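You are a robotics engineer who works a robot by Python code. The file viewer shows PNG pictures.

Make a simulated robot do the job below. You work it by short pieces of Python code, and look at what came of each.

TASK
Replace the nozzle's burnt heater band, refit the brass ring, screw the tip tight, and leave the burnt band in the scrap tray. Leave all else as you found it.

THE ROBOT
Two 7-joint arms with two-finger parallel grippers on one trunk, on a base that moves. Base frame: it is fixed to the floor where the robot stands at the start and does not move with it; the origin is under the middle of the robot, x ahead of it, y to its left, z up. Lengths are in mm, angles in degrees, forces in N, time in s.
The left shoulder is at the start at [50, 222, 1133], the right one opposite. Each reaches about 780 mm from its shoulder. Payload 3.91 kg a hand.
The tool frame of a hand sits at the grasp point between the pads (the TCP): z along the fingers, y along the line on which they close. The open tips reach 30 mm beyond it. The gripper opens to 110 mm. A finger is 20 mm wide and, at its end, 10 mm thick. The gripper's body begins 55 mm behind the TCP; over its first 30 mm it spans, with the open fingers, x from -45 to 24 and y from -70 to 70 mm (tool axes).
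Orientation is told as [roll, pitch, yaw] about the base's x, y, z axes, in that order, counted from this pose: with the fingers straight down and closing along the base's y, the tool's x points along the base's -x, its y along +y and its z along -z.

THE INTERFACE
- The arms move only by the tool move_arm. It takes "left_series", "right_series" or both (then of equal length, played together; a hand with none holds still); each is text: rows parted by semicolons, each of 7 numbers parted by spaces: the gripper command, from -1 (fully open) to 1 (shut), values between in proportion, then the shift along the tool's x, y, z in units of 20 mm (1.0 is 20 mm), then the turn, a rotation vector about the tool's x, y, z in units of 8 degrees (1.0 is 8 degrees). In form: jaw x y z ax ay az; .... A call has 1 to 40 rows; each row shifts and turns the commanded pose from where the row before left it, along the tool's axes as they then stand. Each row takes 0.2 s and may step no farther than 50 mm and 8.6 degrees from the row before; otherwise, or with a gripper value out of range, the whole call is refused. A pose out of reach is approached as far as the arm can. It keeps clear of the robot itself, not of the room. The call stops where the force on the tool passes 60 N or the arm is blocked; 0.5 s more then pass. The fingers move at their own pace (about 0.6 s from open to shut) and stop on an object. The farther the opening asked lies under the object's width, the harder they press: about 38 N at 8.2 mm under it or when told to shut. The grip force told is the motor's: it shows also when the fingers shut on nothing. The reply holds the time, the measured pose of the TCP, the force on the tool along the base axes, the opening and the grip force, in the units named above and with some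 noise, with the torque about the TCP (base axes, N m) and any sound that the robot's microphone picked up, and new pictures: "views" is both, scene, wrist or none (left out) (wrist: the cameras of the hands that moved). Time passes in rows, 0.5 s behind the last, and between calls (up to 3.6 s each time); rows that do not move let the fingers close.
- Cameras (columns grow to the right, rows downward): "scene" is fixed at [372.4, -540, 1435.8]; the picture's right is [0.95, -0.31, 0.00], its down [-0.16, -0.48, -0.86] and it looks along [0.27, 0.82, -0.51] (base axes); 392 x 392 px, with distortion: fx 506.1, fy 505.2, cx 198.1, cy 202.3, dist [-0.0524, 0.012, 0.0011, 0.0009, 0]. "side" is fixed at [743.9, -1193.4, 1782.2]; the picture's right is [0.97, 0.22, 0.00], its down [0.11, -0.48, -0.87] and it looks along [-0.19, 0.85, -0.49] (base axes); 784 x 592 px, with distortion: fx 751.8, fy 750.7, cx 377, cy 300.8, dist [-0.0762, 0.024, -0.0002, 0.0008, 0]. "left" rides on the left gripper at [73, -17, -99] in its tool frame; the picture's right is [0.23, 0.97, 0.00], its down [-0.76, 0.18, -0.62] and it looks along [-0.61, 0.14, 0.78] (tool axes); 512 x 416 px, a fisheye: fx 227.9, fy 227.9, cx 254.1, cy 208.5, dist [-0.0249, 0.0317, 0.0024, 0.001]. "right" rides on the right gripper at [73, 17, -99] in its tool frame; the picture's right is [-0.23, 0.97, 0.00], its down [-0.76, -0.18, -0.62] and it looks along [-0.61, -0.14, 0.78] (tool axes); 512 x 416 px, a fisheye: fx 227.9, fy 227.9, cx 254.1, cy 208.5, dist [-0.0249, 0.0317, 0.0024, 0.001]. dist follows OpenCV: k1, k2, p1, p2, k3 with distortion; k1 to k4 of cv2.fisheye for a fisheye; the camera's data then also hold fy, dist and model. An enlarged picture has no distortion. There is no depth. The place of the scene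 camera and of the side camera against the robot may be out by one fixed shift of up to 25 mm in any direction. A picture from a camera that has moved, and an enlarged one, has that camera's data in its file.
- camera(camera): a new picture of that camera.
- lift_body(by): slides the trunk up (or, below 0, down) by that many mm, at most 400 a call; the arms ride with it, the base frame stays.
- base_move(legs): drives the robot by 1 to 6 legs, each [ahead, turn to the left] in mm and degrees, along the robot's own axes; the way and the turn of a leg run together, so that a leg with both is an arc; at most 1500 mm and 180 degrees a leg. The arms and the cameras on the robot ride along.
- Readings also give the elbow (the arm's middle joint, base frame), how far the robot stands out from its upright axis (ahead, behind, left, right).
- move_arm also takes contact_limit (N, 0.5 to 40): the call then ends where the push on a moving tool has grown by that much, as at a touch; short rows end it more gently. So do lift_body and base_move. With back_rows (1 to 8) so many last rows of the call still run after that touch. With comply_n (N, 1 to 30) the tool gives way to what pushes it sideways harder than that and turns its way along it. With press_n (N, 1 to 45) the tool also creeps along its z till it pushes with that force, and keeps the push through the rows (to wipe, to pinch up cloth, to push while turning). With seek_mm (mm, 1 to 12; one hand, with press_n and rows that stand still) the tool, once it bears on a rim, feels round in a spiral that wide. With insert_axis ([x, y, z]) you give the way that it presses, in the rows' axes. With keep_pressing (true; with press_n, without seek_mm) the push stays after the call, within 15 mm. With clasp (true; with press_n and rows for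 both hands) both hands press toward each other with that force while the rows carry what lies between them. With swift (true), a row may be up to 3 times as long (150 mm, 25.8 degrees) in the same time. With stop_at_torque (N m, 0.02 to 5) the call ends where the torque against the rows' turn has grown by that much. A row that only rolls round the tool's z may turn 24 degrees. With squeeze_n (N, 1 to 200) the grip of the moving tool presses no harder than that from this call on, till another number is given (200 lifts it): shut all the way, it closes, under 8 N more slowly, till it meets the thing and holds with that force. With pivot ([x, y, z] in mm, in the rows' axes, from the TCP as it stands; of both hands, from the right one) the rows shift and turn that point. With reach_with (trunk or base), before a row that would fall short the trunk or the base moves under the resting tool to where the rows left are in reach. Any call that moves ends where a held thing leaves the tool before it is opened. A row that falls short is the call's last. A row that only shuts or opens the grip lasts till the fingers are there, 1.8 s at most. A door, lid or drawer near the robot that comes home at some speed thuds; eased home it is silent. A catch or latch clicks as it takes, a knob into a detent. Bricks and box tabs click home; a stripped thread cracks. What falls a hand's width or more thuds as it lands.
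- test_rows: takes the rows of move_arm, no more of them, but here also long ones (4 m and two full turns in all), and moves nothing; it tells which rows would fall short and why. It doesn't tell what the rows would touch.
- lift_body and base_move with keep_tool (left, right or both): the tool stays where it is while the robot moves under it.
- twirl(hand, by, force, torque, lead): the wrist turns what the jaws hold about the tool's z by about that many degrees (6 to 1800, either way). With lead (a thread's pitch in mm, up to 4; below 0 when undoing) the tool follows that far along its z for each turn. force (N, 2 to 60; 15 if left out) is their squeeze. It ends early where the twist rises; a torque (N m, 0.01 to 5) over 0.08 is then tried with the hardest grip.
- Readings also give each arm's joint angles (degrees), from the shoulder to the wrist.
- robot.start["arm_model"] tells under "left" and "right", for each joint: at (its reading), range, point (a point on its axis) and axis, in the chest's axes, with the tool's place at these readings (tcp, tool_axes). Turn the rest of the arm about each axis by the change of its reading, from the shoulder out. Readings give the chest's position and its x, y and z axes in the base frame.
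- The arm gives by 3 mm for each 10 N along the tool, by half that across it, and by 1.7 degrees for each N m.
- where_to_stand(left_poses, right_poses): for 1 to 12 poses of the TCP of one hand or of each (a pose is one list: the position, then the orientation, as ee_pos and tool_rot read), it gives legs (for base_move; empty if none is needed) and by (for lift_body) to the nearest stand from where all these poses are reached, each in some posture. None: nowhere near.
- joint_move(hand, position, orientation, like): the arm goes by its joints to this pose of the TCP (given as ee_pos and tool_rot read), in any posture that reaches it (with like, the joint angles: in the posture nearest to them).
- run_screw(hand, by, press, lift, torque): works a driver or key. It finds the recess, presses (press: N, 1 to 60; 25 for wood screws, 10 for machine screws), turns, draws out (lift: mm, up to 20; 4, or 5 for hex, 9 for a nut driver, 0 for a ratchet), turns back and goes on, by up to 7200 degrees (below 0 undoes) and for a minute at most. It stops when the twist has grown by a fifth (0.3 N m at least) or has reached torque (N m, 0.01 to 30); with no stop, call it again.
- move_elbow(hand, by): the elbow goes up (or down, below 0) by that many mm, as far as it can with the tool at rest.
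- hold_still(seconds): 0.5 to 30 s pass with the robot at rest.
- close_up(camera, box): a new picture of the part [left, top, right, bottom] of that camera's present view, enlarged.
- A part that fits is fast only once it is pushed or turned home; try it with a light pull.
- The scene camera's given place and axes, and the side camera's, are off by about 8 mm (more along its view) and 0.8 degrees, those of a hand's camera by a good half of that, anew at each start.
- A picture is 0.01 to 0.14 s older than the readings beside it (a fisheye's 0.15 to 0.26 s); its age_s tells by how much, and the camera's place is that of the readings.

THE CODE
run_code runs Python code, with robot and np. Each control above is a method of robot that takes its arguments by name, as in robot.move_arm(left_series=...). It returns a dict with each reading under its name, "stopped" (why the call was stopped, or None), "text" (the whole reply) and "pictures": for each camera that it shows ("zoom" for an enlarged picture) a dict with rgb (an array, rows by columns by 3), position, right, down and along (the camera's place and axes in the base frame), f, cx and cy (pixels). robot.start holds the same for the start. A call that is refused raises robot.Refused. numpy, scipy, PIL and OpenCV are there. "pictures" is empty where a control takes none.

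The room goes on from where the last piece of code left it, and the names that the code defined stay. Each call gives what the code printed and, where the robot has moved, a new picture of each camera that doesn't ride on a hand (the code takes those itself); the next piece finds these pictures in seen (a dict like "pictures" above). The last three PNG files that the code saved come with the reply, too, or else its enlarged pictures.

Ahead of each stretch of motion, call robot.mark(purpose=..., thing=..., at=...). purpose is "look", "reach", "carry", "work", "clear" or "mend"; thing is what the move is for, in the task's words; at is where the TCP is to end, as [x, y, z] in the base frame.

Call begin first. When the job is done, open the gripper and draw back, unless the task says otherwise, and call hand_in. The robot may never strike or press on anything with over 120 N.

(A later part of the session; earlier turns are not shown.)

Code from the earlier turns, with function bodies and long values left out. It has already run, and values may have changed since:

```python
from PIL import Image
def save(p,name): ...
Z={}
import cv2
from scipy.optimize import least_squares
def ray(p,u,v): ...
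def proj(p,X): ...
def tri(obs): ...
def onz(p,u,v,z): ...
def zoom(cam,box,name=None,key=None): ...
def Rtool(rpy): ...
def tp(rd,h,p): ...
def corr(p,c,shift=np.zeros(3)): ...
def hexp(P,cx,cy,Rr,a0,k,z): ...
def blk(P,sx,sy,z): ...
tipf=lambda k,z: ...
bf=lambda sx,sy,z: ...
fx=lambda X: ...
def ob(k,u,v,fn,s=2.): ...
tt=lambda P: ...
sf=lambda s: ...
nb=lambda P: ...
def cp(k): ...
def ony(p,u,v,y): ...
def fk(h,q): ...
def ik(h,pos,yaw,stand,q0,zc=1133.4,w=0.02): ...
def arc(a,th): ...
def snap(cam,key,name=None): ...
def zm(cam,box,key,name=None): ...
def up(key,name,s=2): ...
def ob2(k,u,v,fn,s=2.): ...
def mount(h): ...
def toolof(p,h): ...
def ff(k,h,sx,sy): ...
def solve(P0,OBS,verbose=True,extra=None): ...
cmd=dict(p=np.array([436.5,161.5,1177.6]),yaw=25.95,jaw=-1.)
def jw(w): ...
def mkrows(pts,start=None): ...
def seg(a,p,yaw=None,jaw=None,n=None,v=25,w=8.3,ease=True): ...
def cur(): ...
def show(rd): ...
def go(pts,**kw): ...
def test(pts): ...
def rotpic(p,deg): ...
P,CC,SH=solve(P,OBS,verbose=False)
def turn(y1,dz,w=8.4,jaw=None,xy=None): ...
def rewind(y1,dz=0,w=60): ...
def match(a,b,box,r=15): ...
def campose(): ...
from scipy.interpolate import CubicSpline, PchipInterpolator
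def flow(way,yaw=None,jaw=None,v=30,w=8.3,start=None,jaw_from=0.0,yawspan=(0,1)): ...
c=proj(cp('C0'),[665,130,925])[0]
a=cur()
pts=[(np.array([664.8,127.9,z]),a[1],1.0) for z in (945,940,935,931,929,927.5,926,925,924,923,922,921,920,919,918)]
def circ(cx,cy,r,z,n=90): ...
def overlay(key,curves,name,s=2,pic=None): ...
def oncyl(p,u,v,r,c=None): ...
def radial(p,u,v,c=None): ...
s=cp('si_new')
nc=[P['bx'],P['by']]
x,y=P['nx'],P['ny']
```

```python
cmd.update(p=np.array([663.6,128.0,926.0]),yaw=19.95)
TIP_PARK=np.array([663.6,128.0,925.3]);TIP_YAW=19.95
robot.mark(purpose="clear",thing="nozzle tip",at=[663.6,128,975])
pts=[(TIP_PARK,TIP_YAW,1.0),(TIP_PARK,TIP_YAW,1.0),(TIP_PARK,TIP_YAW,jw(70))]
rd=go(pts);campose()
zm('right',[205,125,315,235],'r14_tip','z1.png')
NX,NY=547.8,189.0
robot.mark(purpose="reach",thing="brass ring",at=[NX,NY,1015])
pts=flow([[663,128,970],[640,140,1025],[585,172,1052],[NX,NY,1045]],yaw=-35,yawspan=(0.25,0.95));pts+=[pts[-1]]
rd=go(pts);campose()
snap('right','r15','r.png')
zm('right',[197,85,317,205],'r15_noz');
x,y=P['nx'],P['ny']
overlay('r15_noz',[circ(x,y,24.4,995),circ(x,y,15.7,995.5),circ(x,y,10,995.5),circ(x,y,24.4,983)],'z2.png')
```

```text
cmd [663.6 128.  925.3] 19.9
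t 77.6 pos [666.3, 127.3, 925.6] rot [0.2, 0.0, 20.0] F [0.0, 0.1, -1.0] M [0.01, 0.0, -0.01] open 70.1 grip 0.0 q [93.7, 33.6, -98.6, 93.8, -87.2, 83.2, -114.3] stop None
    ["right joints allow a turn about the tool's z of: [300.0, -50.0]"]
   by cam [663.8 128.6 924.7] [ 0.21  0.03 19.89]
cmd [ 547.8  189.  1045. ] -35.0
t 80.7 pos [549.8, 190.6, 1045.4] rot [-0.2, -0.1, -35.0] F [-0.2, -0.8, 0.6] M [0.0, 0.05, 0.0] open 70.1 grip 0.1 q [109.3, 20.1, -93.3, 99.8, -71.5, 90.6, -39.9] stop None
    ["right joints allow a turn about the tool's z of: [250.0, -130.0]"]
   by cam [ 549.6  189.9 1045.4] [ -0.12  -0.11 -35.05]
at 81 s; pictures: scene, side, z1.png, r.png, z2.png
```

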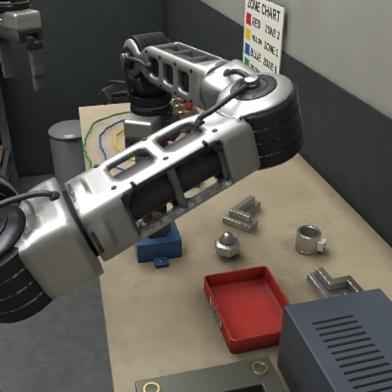

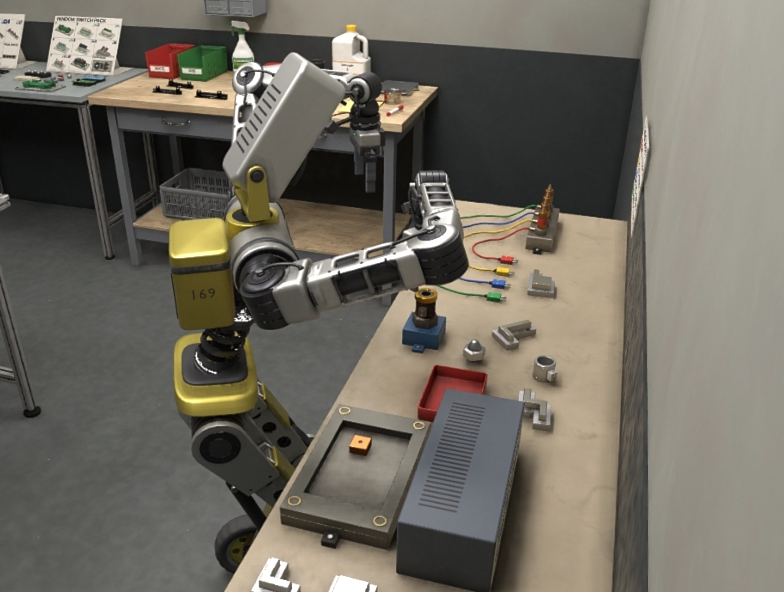

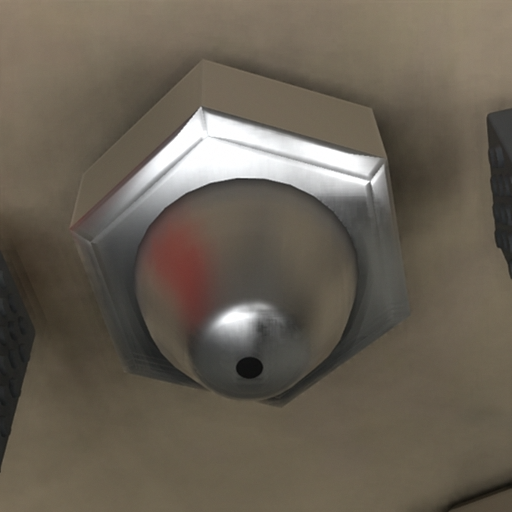

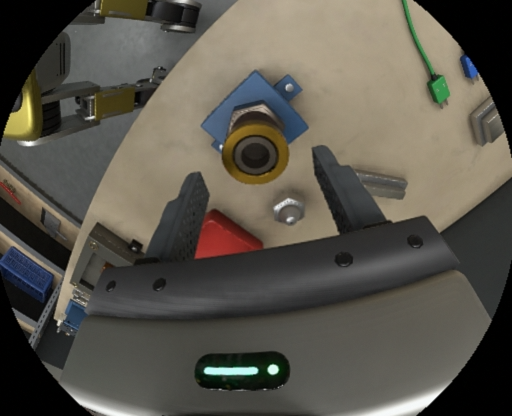

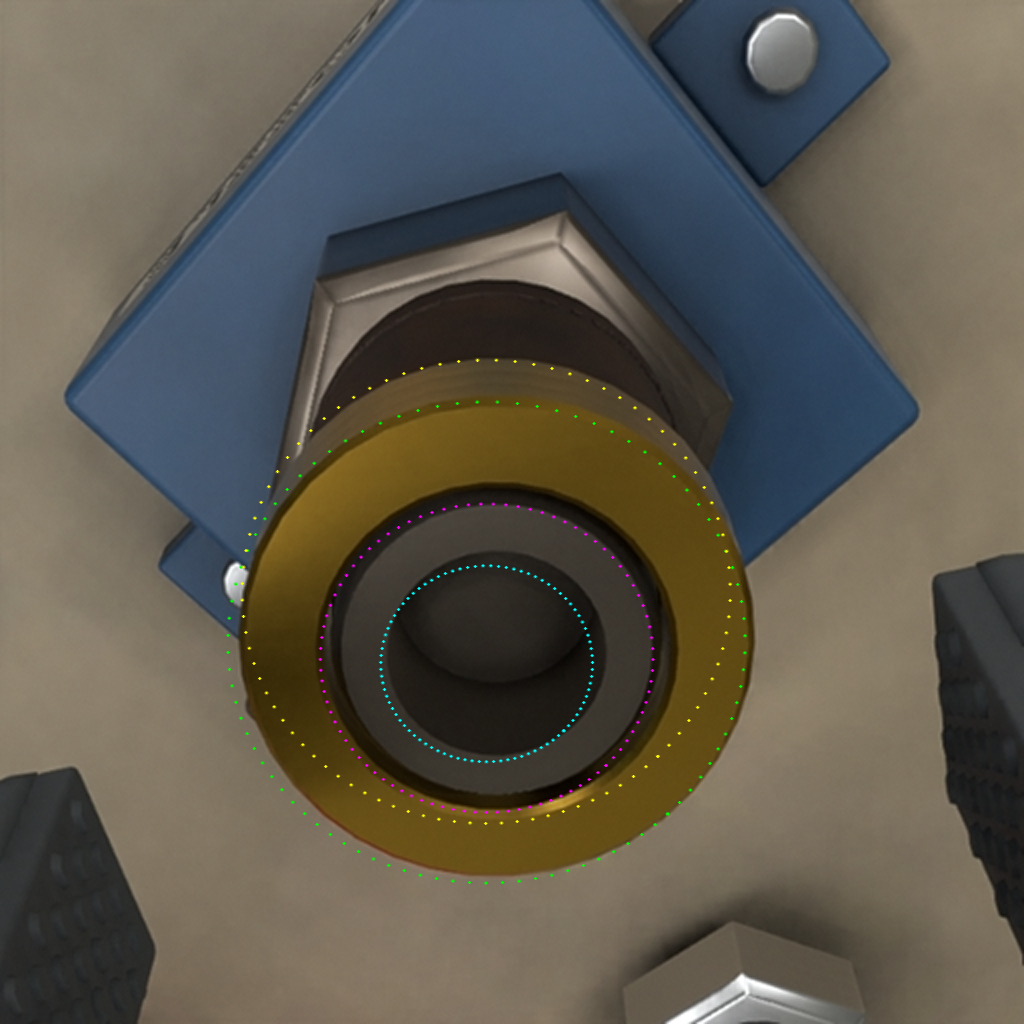

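```python
from scipy.ndimage import map_coordinates, gaussian_filter
def tpic(key):
    "picture with its camera in the tool frame (calibrated)"
    t,Rm=mount('right');q=dict(Z[key]);q['position']=t;q['right'],q['down'],q['along']=Rm.T
    return corr(q,CC['R'])
def fitcirc(key,c0,r,sign=0,arcs=None,free='xy',search=6,pic=None,sig=0.8):
    p=pic or tpic(key);I=Z[key]['rgb'].astype(float)
    I=np.stack([gaussian_filter(I[...,i],sig) for i in range(3)],-1)
    a=np.radians(np.concatenate([np.arange(a0,a1,4.) for a0,a1 in (arcs or [(0,360)])]))
    v=np.r_[c0,r].astype(float);idx=['xyzr'.index(ch) for ch in free]
    pt=lambda v,dr=0:np.stack([v[0]+(v[3]+dr)*np.cos(a),v[1]+(v[3]+dr)*np.sin(a),np.full(len(a),v[2])],1)
    for it in range(3):
        q=proj(p,pt(v));tg=proj(p,np.stack([v[0]+v[3]*np.cos(a+.01),v[1]+v[3]*np.sin(a+.01),np.full(len(a),v[2])],1))-q
        n=np.stack([tg[:,1],-tg[:,0]],1);n/=np.linalg.norm(n,axis=1)[:,None];n*=np.sign(((proj(p,pt(v,.5))-q)*n).sum(1))[:,None]
        S=[search,search/2,2][it];s=np.arange(-S,S+.01,.25);G=q[:,None,:]+n[:,None,:]*s[None,:,None]
        pr=np.stack([map_coordinates(I[...,i],[G[...,1],G[...,0]],order=1,mode='nearest') for i in range(3)],-1)
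        g=np.gradient(pr,axis=1);g=np.linalg.norm(g,axis=2) if sign==0 else sign*g.mean(2)
        E=q+n*s[g.argmax(1)][:,None]
        def res(x):
            w=v.copy();w[idx]=x;return ((proj(p,pt(w))-E)*n).sum(1)
        o=least_squares(res,v[idx],loss='cauchy',f_scale=.5);v[idx]=o.x
    return v.round(2),round(float(np.median(np.abs(o.fun))),2)
def tmodel(key,obs,x0):
    p=tpic(key);o=least_squares(lambda x:np.concatenate([proj(p,f(x))[0]-[u,v] for u,v,f in obs]),x0);return o.x.round(2),np.abs(o.fun).max().round(1)
hx=lambda k,dz=0:(lambda x:[x[0]+23.8*np.cos(np.radians(x[3]+60*k)),x[1]+23.8*np.sin(np.radians(x[3]+60*k)),x[2]+dz])
print('tip in tool',tmodel('r14_tip',[(249,367,lambda x:[x[0],x[1],x[2]-21.3]),(201,106,hx(0)),(386,158,hx(1)),(410,316,hx(2)),(281,407,hx(3)),(130,373,hx(4)),(70,231,hx(5)),(203,59,hx(0,15.6)),(372,108,hx(1,15.6))],[0,0,15,0]))
print('r13->r14',match('r13_tip','r14_tip',[225,345,275,390]))
k='r15_noz'
bore=fitcirc(k,[0.7,0.7,50.5],10.5,sign=1,search=8,free='xyr');print('bore',bore)
bo=fitcirc(k,[bore[0][0],bore[0][1],50.5],14.9,sign=-1,search=4,free='xyr');print('barrel top',bo)
ri=fitcirc(k,[0.7,0.7,51],17,sign=1,search=6,free='xyr');print('ring in',ri)
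ro=fitcirc(k,[0.7,0.7,51],24,search=6,free='xyr',arcs=[(100,260)]);print('ring out',ro)
overlay(k,[circ(v[0],v[1],v[3],v[2]) for v in (bore[0],bo[0],ri[0],ro[0])],'z1.png',pic=tpic(k))
t,Rt=toolof(Z[k],'right');print(t+Rt@bore[0][:3])
```

```text
tip in tool (array([ 1.22,  0.37, 16.09, -0.54]), np.float64(4.0))
r13->r14 (2.25, 0.75, 0.996)
bore (array([ 1.6 , -1.02, 50.5 , 10.36]), 0.01)
barrel top (array([ 1.58, -1.03, 50.5 , 14.66]), 0.22)
ring in (array([ 1.45, -0.9 , 51.  , 16.65]), 0.61)
ring out (array([ 1.2 , -1.09, 51.  , 24.32]), 0.05)
[547.76149889 189.81554476 994.87566905]
at 81 s; pictures: z1.png
```

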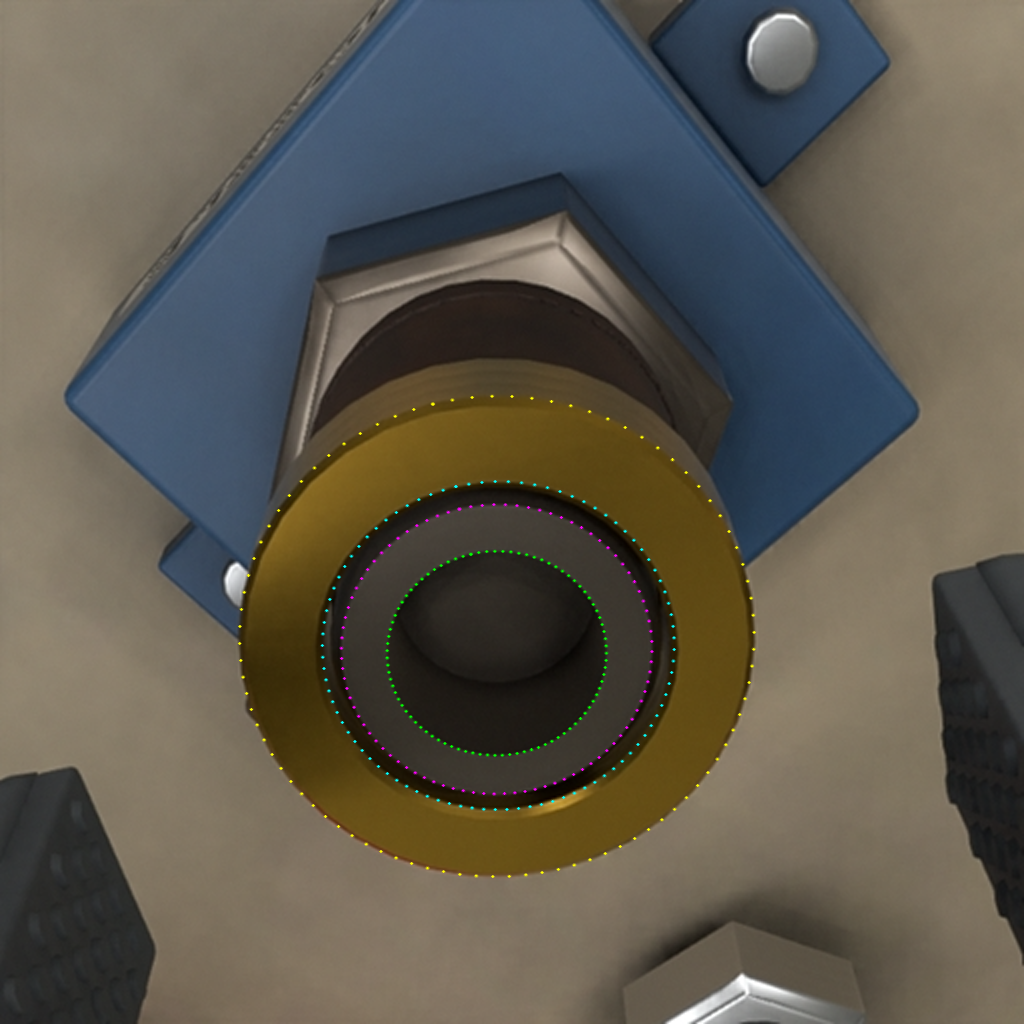

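```python
cmd.update(p=np.array([549.6,189.8,1045.4]),yaw=-35.0)
NX,NY=548.2,189.2
pts=seg(cur(),[NX,NY,1015],-35,jw(66),n=4);pts+=[pts[-1],(pts[-1][0],-35,1.0)]
rd=go(pts);campose()
zm('right',[187,95,327,235],'r16_noz')
k='r16_noz'
bore=fitcirc(k,[0.7,0,20.3],10.36,sign=1,search=8,free='xyz');print('bore',bore)
ro=fitcirc(k,bore[0][:3]+[0,0,.5],24.32,search=6,free='xy',arcs=[(130,230),(-40,40)]);print('ring out',ro)
overlay(k,[circ(v[0],v[1],v[3],v[2]) for v in (bore[0],ro[0])],'z1.png',pic=tpic(k))
zm('left',[52,95,122,165],'l16','z2.png')
```

```text
cmd [ 548.2  189.2 1015. ] -35
t 82.8 pos [547.0, 189.2, 1013.7] rot [0.3, 0.0, -35.0] F [-0.1, -0.6, 0.2] M [0.01, 0.0, 0.01] open 48.2 grip 38.2 q [106.5, 20.7, -95.2, 102.4, -75.0, 87.2, -38.4] stop None
    ["right joints allow a turn about the tool's z of: [250.0, -130.0]"]
   by cam [ 548.1  188.7 1015.6] [  0.34   0.05 -35.04]
bore (array([ 0.66,  0.53, 20.  , 10.36]), 0.02)
ring out (array([ 0.15,  0.06, 20.5 , 24.32]), 0.24)
at 83 s; pictures: scene, side, z1.png, z2.png
```

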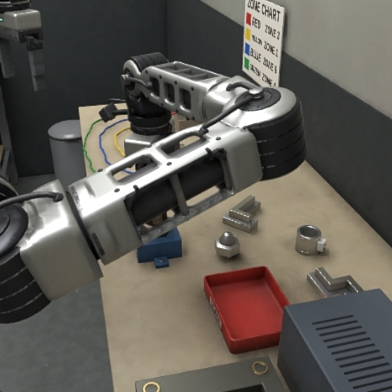

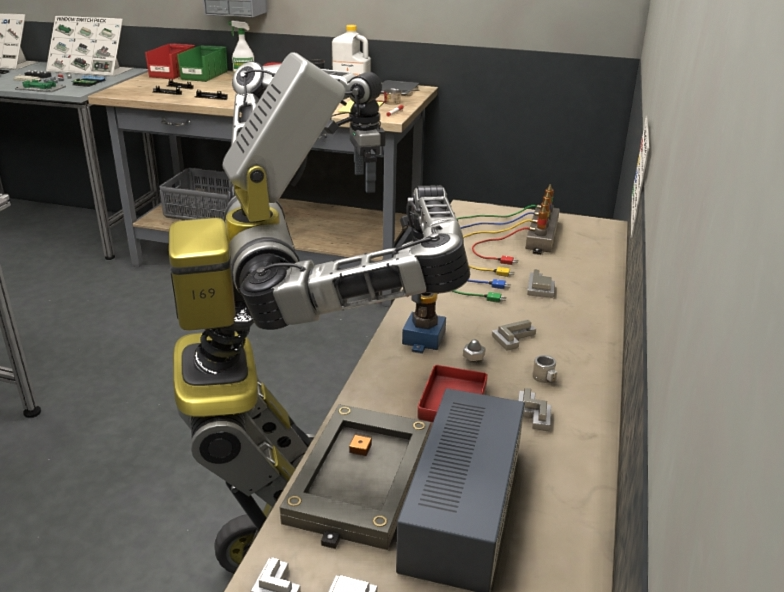

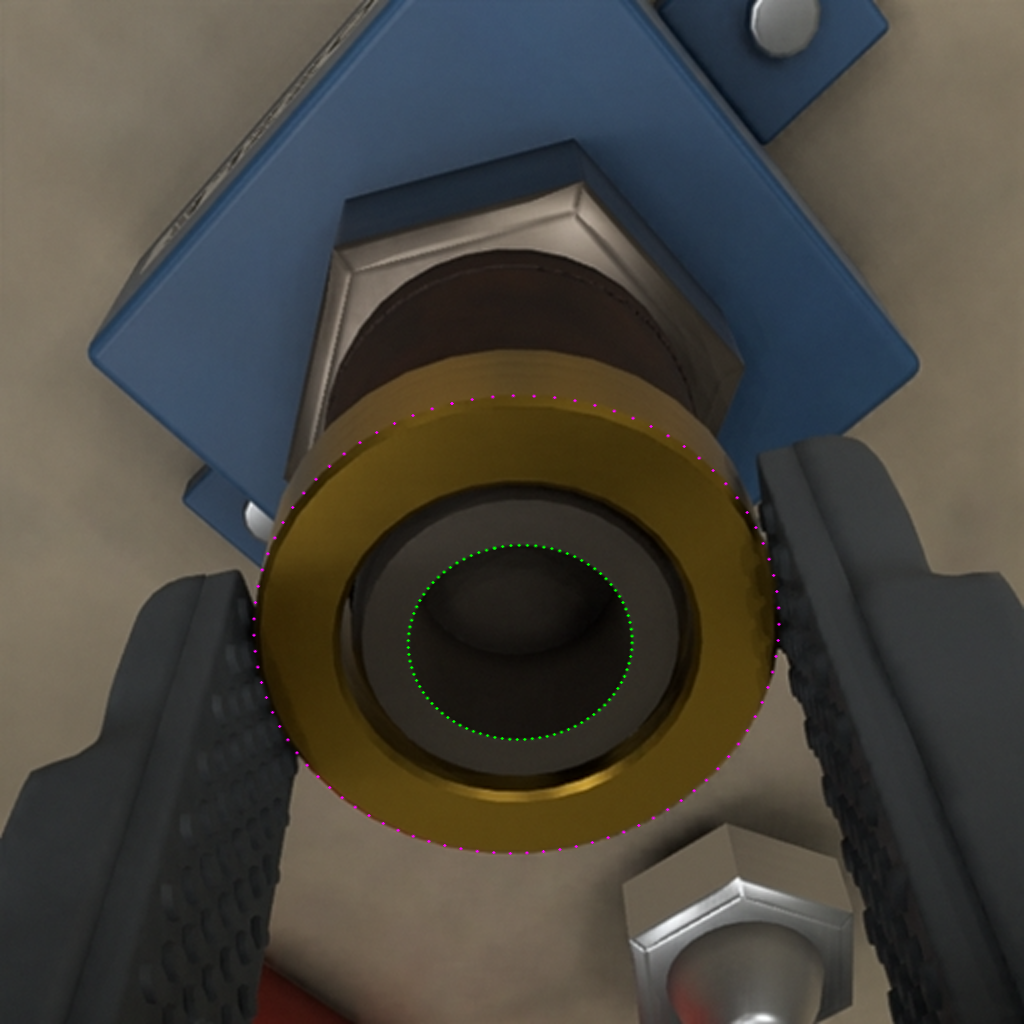

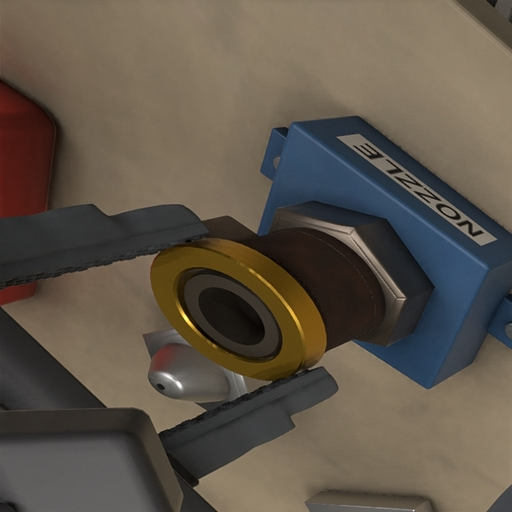

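```python
robot.mark(purpose="carry",thing="brass ring",at=[515,58,914])
a=cur();pts=[(a[0]+[0,0,d],a[1],1.0) for d in (1.5,4.5,9,14,18,20)]
rd=go(pts,contact_limit=8);campose()
zm('right',[187,95,327,235],'r17_noz');up('r17_noz','z1.png')
if not rd['stopped'] and abs(rd['right_opening']-48.2)<1:
    pts=flow([[542,165,1048],[524,90,1025],[515,60,965],[515,58,922]],yaw=-62)
    rd=go(pts);campose()
    snap('right','r18','r.png')
```

```text
cmd [ 548.2  189.2 1035. ] -35
t 84.4 pos [548.2, 189.7, 1034.0] rot [0.3, 0.0, -35.0] F [-0.4, -0.4, -0.5] M [-0.02, 0.01, 0.04] open 48.2 grip 37.7 q [108.1, 20.6, -93.6, 101.2, -73.0, 89.3, -39.0] stop None
    ["right joints allow a turn about the tool's z of: [250.0, -130.0]"]
   by cam [ 547.5  189.2 1034.2] [  0.26   0.05 -35.07]
cmd [515.  58. 922.] -62.0
t 86.9 pos [515.4, 57.2, 922.4] rot [-0.2, 0.1, -61.9] F [-1.1, -0.4, -1.1] M [0.01, -0.02, 0.01] open 48.2 grip 38.3 q [100.7, 43.2, -106.5, 132.8, -90.4, 77.9, -3.6] stop None
    ["right joints allow a turn about the tool's z of: [170.0, -160.0]"]
   by cam [514.6  58.3 921.8] [ -0.01   0.09 -61.93]
at 87 s; pictures: scene, side, z1.png, r.png
```

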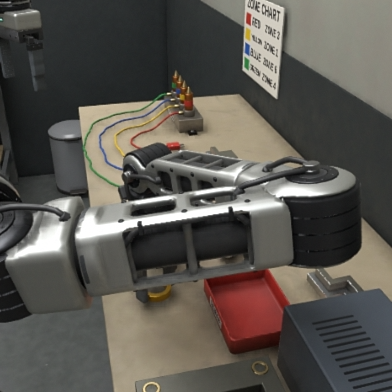

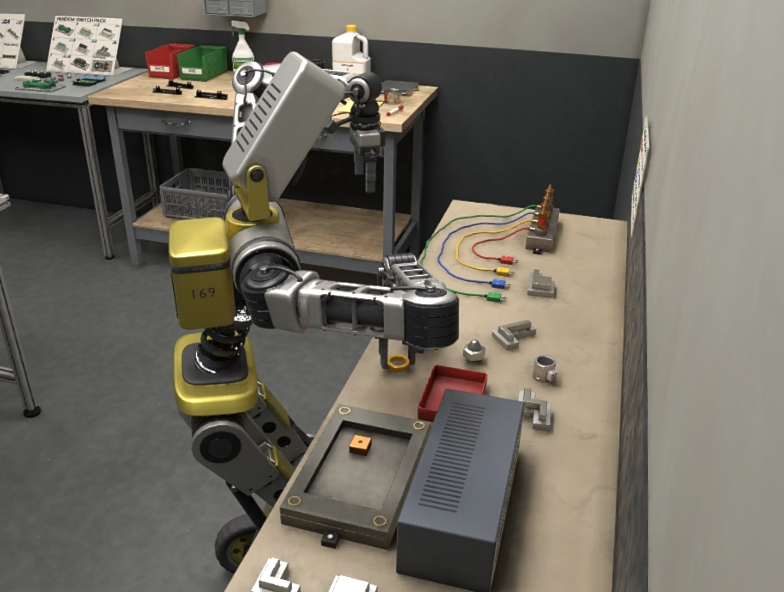

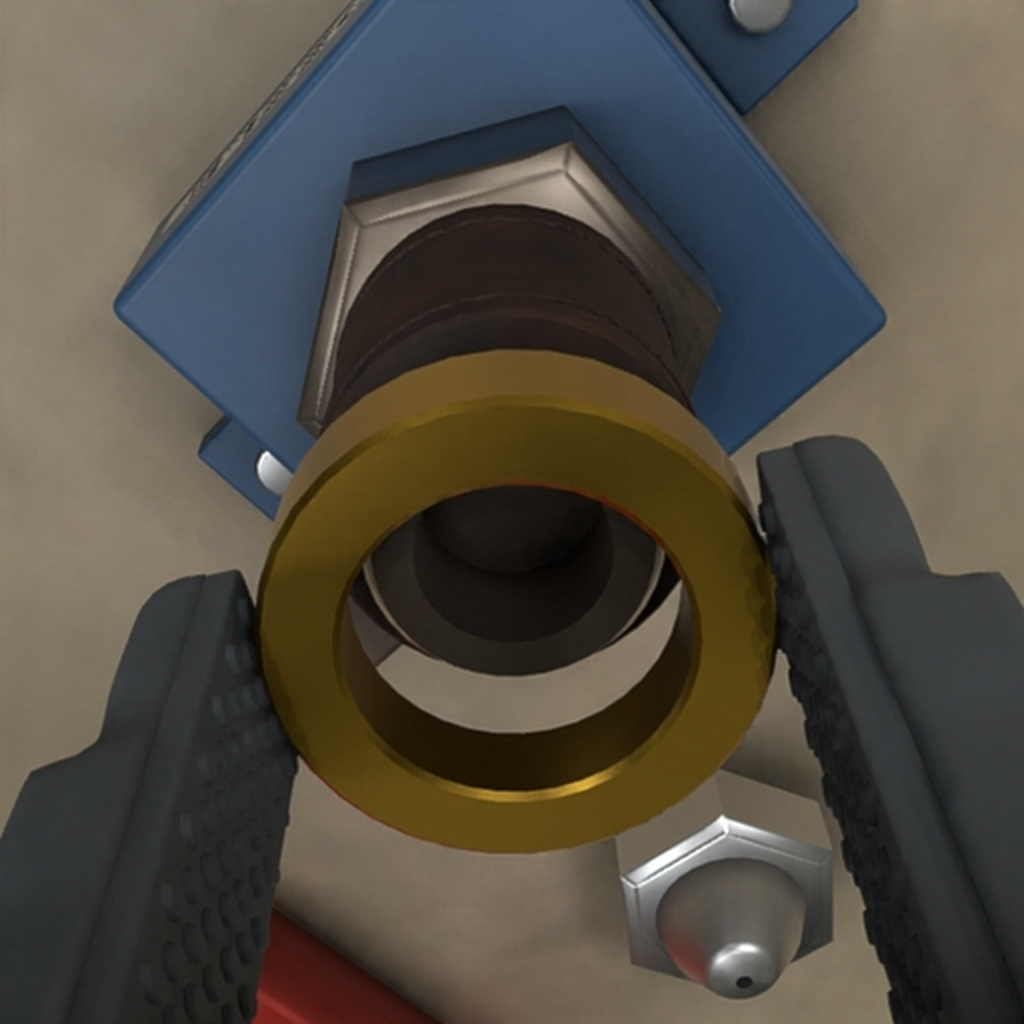

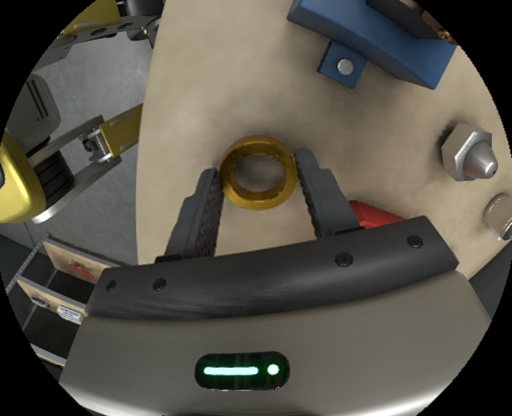

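```python
cmd.update(p=np.array([515.,58.,922.]))
pts=[(np.array([515,58,z]),-62,1.0) for z in (919.5,917.5,916,915,914,913,912,911,910,909)]
rd=go(pts,contact_limit=2.5);t,e=campose();print(rd['right_elbow'])
```

```text
cmd [515.  58. 909.] -62
t 89.0 pos [514.3, 57.5, 911.7] rot [-0.2, 0.1, -61.9] F [0.5, -0.2, 0.1] M [-0.04, -0.02, 0.0] open 48.2 grip 38.4 q [99.5, 43.0, -107.4, 132.7, -92.2, 77.2, -3.3] stop stopped in row 8 (right hand): the force on the tool changed by as much as was asked; the commanded pose now lies on the row's line, as far along as the tool got
    ["right joints allow a turn about the tool's z of: [170.0, -170.0]", "stopped in row 8 (right hand): the force on the tool changed by as much as was asked; the commanded pose now lies on the row's line, as far along as the tool got"]
   by cam [514.8  58.1 912.2] [ -0.1    0.12 -61.9 ]
[615.1, -206.8, 1166.8]
at 89 s; pictures: scene, side
```

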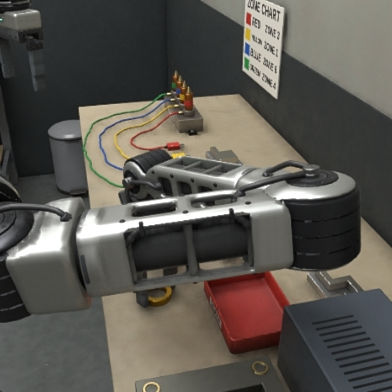

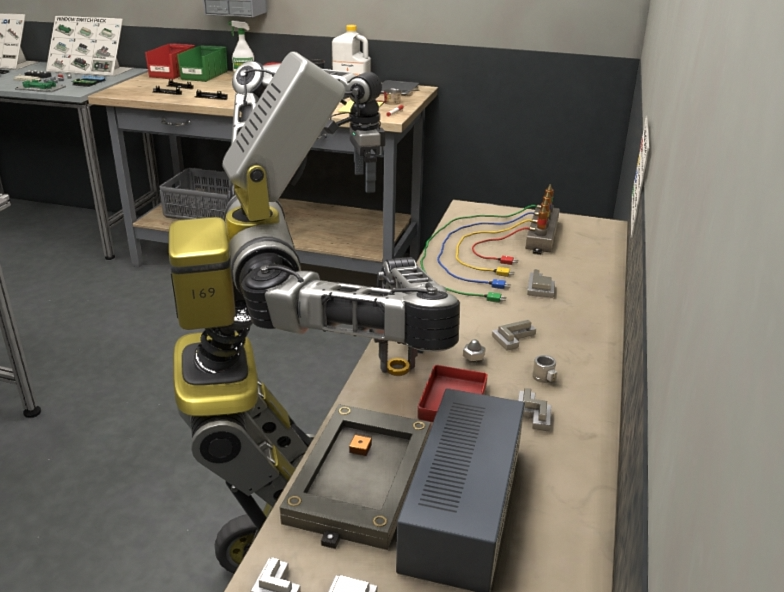

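```python
RING_PARK=np.array([514.7,57.9,912.0]);RING_YAW=-61.9
cmd.update(p=RING_PARK.copy(),yaw=RING_YAW)
robot.mark(purpose="clear",thing="brass ring",at=[515,58,960])
rd=go([(RING_PARK,RING_YAW,jw(70))])
zm('right',[187,95,327,235],'r19_ring')
robot.mark(purpose="reach",thing="burnt heater band",at=[NX,NY,983])
pts=flow([[515,60,965],[524,95,1030],[541,165,1048],[NX,NY,1036]],yaw=-94.6,yawspan=(0.2,0.95));pts+=[pts[-1]]
rd=go(pts);campose()
k='r20_noz';zm('right',[187,85,327,225],k)
bore=fitcirc(k,[0.7,0,41],10.36,sign=1,search=12,free='xyz');print('bore',bore)
overlay(k,[circ(*bore[0][:2],10.36,bore[0][2]),circ(*bore[0][:2],21.5,bore[0][2]+12.5),circ(*bore[0][:2],15.6,bore[0][2]+1)],'z1.png',pic=tpic(k))
t,Rt=toolof(Z[k],'right');print(t+Rt@bore[0][:3])
zm('left',[52,95,122,165],'l20','z2.png')
```

```text
cmd [514.7  57.9 912. ] -61.9
t 90.0 pos [514.4, 57.5, 911.7] rot [-0.2, 0.1, -61.9] F [-0.4, -0.5, -0.5] M [0.03, 0.01, 0.02] open 70.4 grip 0.1 q [99.5, 43.0, -107.4, 132.7, -92.2, 77.2, -3.3] stop None
    ["right joints allow a turn about the tool's z of: [170.0, -170.0]"]
cmd [ 548.2  189.2 1036. ] -94.6
t 92.6 pos [548.8, 189.4, 1037.7] rot [0.0, 0.3, -94.9] F [-0.1, -0.7, 0.1] M [0.02, 0.01, 0.0] open 70.4 grip 0.1 q [111.4, 20.4, -97.2, 101.0, -70.3, 86.4, 19.5] stop None
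    ["right joints allow a turn about the tool's z of: [190.0, -190.0]"]
   by cam [ 549.1  189.5 1036.3] [ -0.05   0.35 -94.89]
bore (array([ 0.21, -0.25, 42.58, 10.36]), 0.18)
[548.86085564 190.01711029 993.70026622]
at 93 s; pictures: scene, side, z1.png, z2.png
```

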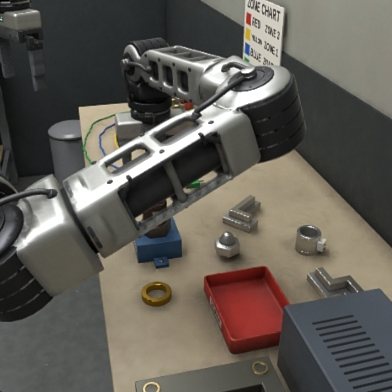

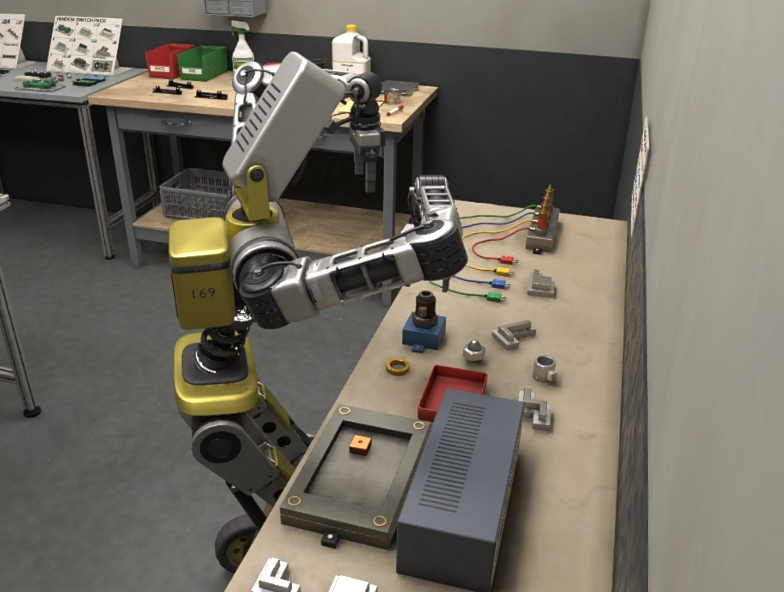

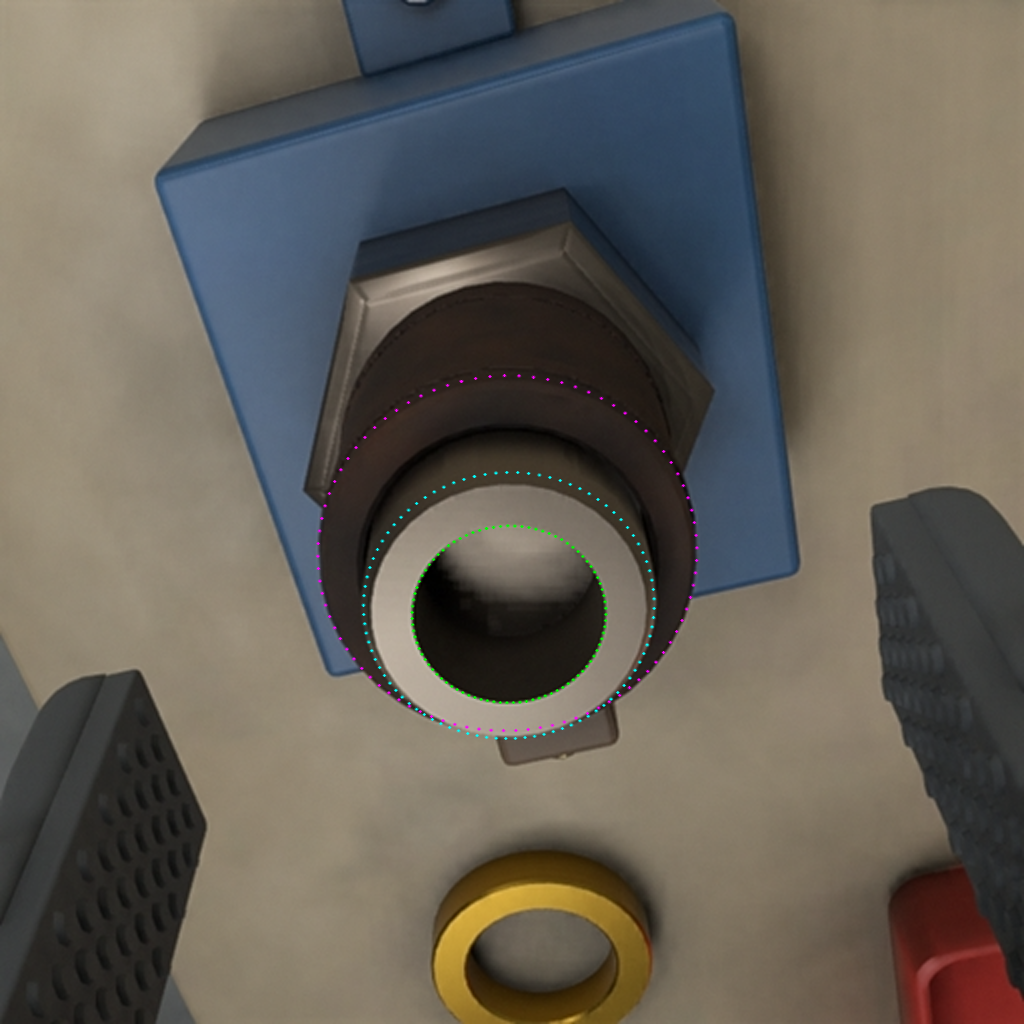

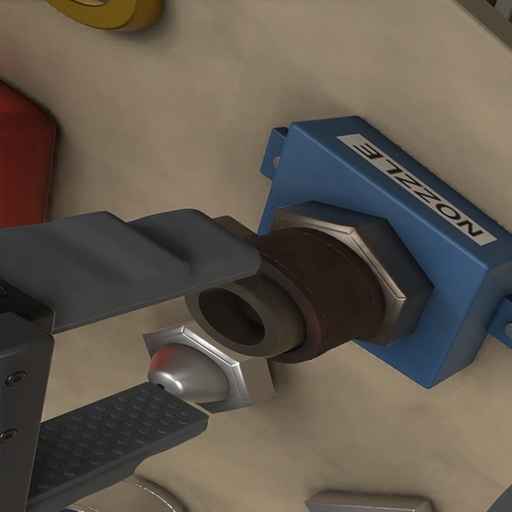

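```python
cmd.update(p=np.array([548.9,189.5,1037.0]),yaw=-94.85)
pts=seg(cur(),[548.8,189.3,982.5],-94.85,jw(62),n=5);pts+=[pts[-1],(pts[-1][0],-94.85,1.0)]
rd=go(pts);campose()
k='r21_noz';zm('right',[177,110,337,270],k)
bore=fitcirc(k,[0.5,0,-12],10.36,sign=1,search=12,free='xyz');print('bore',bore)
overlay(k,[circ(*bore[0][:2],10.36,bore[0][2]),circ(*bore[0][:2],21.5,bore[0][2]+12.5)],'z1.png',pic=tpic(k))
t,Rt=toolof(Z[k],'right');print(t+Rt@bore[0][:3])
zm('left',[52,95,122,165],'l21','z2.png')
```

```text
cmd [548.8 189.3 982.5] -94.8
t 94.9 pos [548.2, 188.1, 982.2] rot [0.0, 0.3, -94.9] F [-0.6, 0.1, 0.4] M [-0.04, -0.01, 0.01] open 42.4 grip 38.3 q [106.7, 20.2, -102.1, 103.6, -76.0, 80.3, 21.4] stop None
    ["right joints allow a turn about the tool's z of: [180.0, -190.0]"]
   by cam [548.2 187.9 981.9] [ -0.16   0.28 -94.83]
bore (array([  1.68,   0.37, -11.84,  10.36]), 0.05)
[548.71453936 189.48108464 993.74136844]
at 95 s; pictures: scene, side, z1.png, z2.png
```

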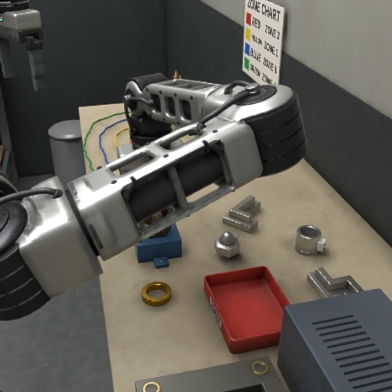

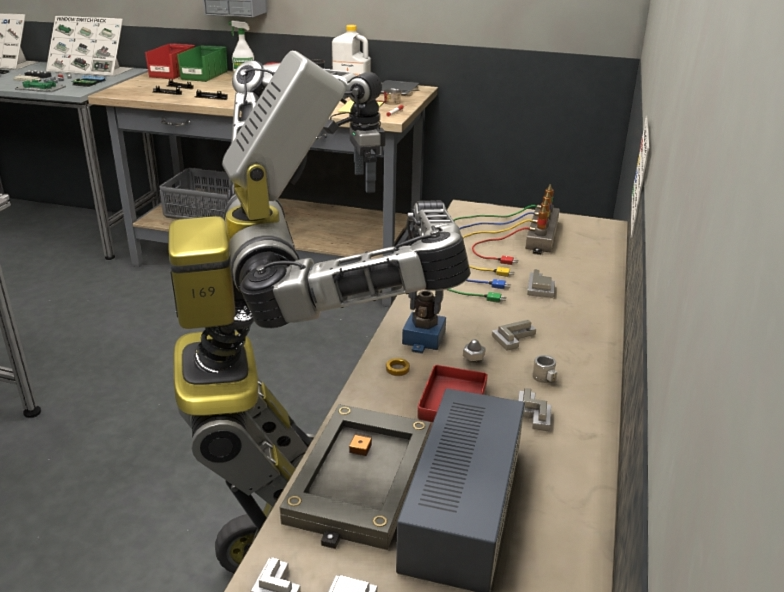

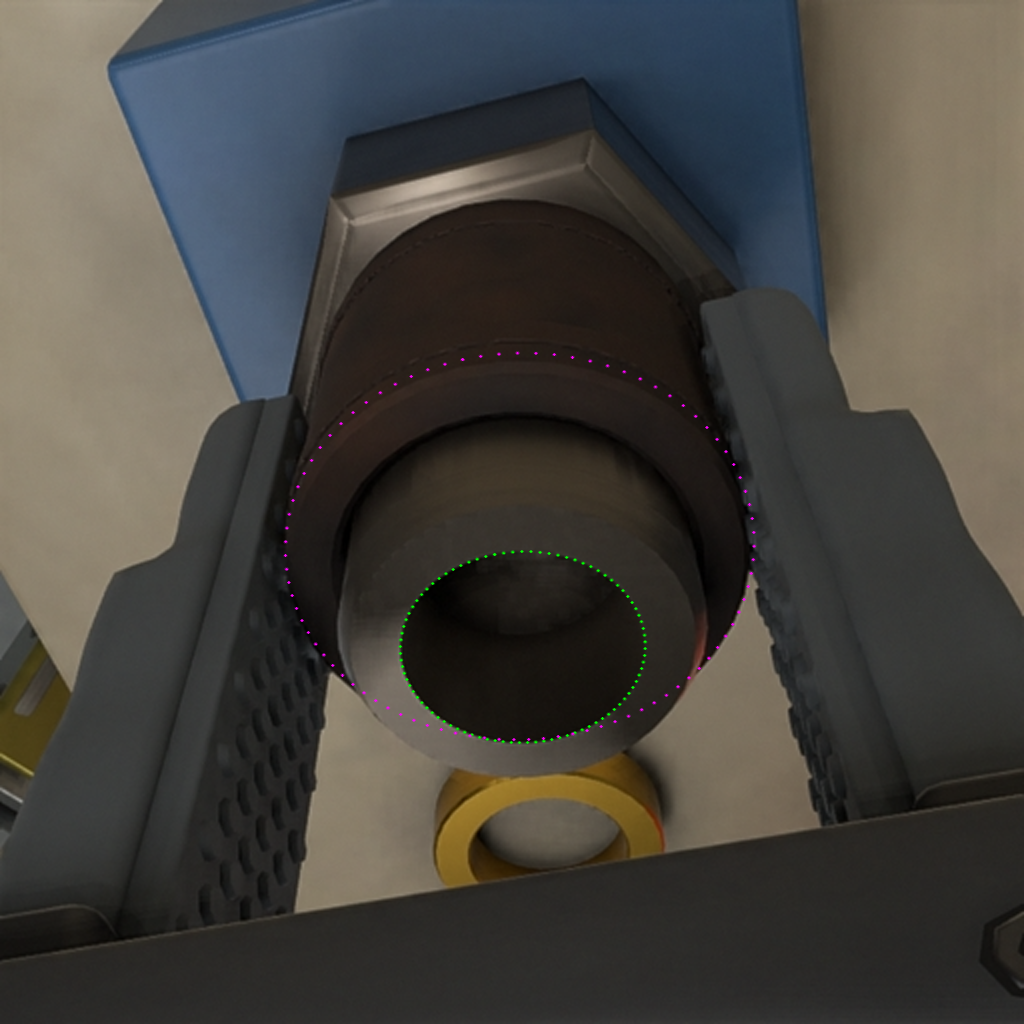

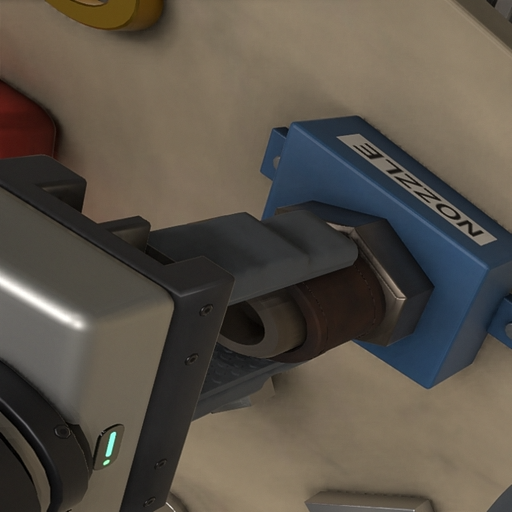

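```python
robot.mark(purpose="carry",thing="burnt heater band",at=[640,-25,921])
a=cur();pts=[(a[0]+np.array([-0.5,-1.1,60])*d/60,a[1],1.0) for d in (1.5,5,10,15,20,25,30,35,40,45,50,55,58.5,60)]
rd=go(pts,contact_limit=15);campose()
k='r22_noz';zm('right',[177,110,337,270],k);up(k,'z1.png')
zm('left',[52,95,122,165],'l22','z2.png')
print([onz(cp('si_mid'),*q,910) for q in [(133,254),(341,287),(68,423)]],[onz(cp('C0'),*q,910) for q in [(204,277),(268,265),(230,343)]])
print('ctrl box',tri([(cp('si_mid'),178,346),(cp('C0'),285,306)]),tri([(cp('si_mid'),485,398),(cp('C0'),379,289)]))
print('tray',tri([(cp('si_mid'),135,255),(cp('C0'),205,277)]),tri([(cp('si_mid'),339,288),(cp('C0'),268,266)]))
```

```text
cmd [ 548.3  188.2 1042.5] -94.8
t 98.1 pos [548.5, 186.3, 1043.6] rot [-0.1, 0.3, -94.8] F [0.8, -0.6, -0.3] M [0.01, 0.0, -0.02] open 42.4 grip 38.0 q [111.8, 20.6, -97.0, 101.1, -69.8, 86.8, 19.5] stop None
    ["right joints allow a turn about the tool's z of: [190.0, -190.0]"]
   by cam [ 548.3  188.3 1042.1] [ -0.13   0.33 -94.9 ]
[array([590.5,  47.8, 910. ]), array([698.6,  42.2, 910. ]), array([581.9, -99.4, 910. ])] [array([591. ,  47.4, 910. ]), array([702.3,  43.5, 910. ]), array([578. , -98.6, 910. ])]
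ctrl box (array([ 636. , -133.2,  989.4]), [0.9, 0.9]) (array([ 772.5, -140.4,  987.4]), [0.3, 0.3])
tray (array([591.9,  45.2, 911.4]), [0.1, 0.1]) (array([698. ,  35.1, 914.6]), [0.4, 0.4])
at 98 s; pictures: scene, side, z1.png, z2.png
```

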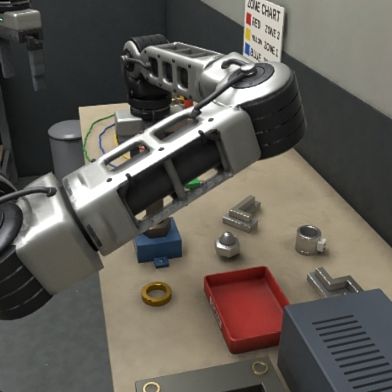

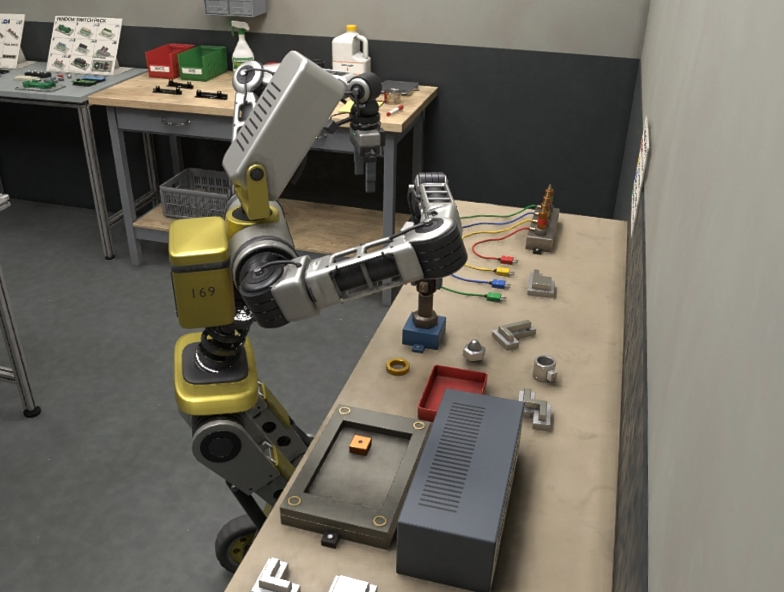

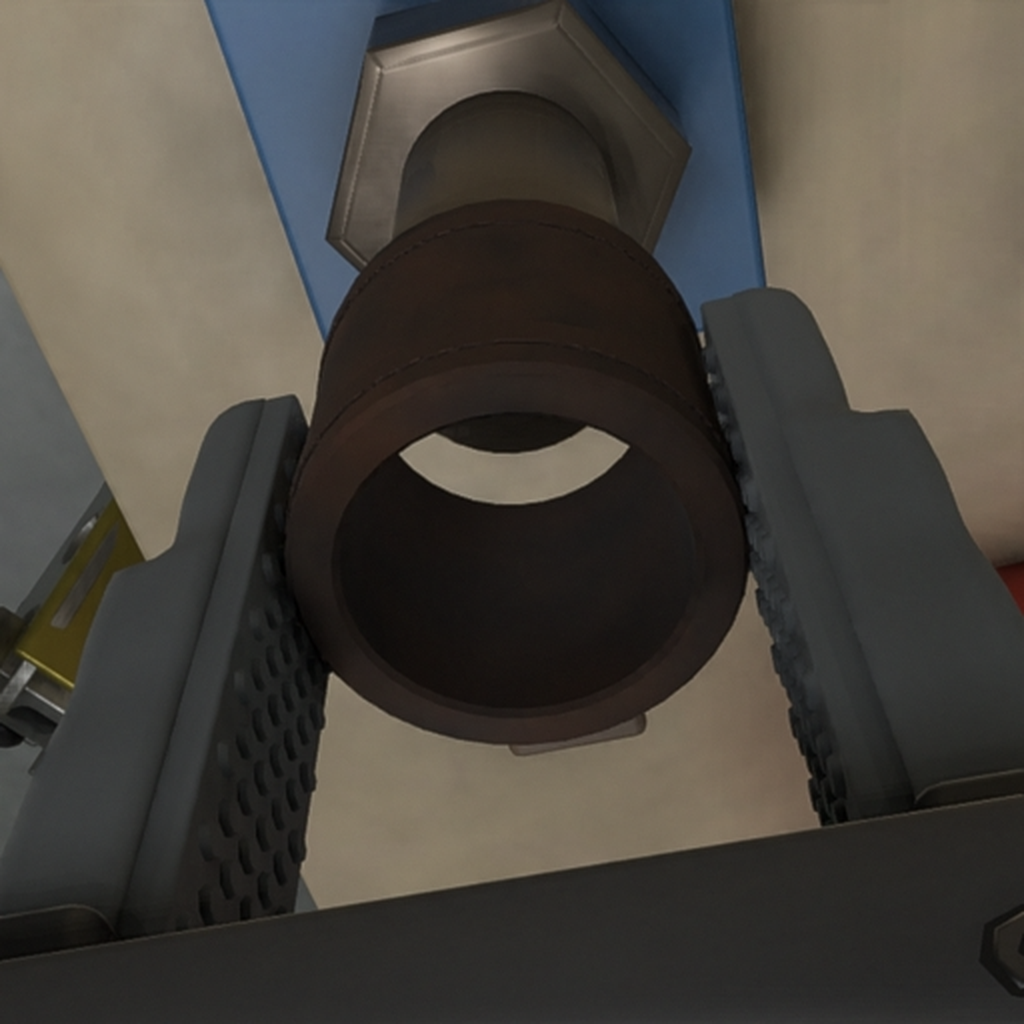

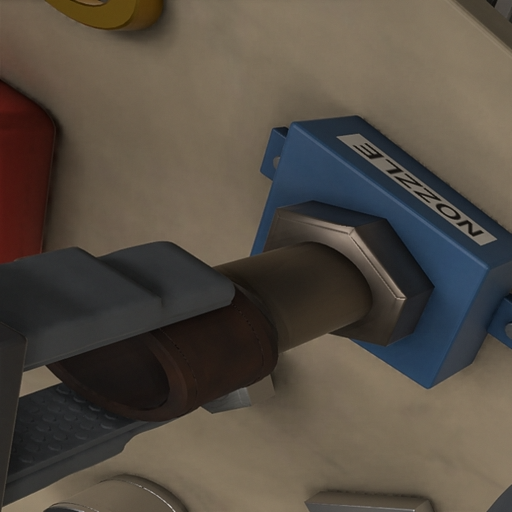

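```python
cmd.update(p=np.array([548.3,188.0,1042.5]),yaw=-94.85)
pts=flow([[556,168,1052],[612,50,1035],[639,-10,985],[642,-15,934]],yaw=-52,yawspan=(0.1,0.9));pts+=[pts[-1]]
test(pts)
rd=go(pts);campose()
snap('right','r23','r.png')
zm('side',[410,330,500,420],'s23','z1.png')
```

```text
every row is in reach
cmd [642. -15. 934.] -52.0
t 101.1 pos [641.9, -15.1, 932.1] rot [0.1, -0.1, -52.1] F [0.2, -0.1, -1.4] M [0.02, -0.01, 0.02] open 42.4 grip 38.2 q [100.8, 61.7, -104.7, 117.6, -88.0, 83.1, -46.8] stop None
    ["right joints allow a turn about the tool's z of: [220.0, -120.0]"]
   by cam [642.3 -15.5 933.2] [ -0.02  -0.15 -52.1 ]
at 101 s; pictures: scene, side, r.png, z1.png
```

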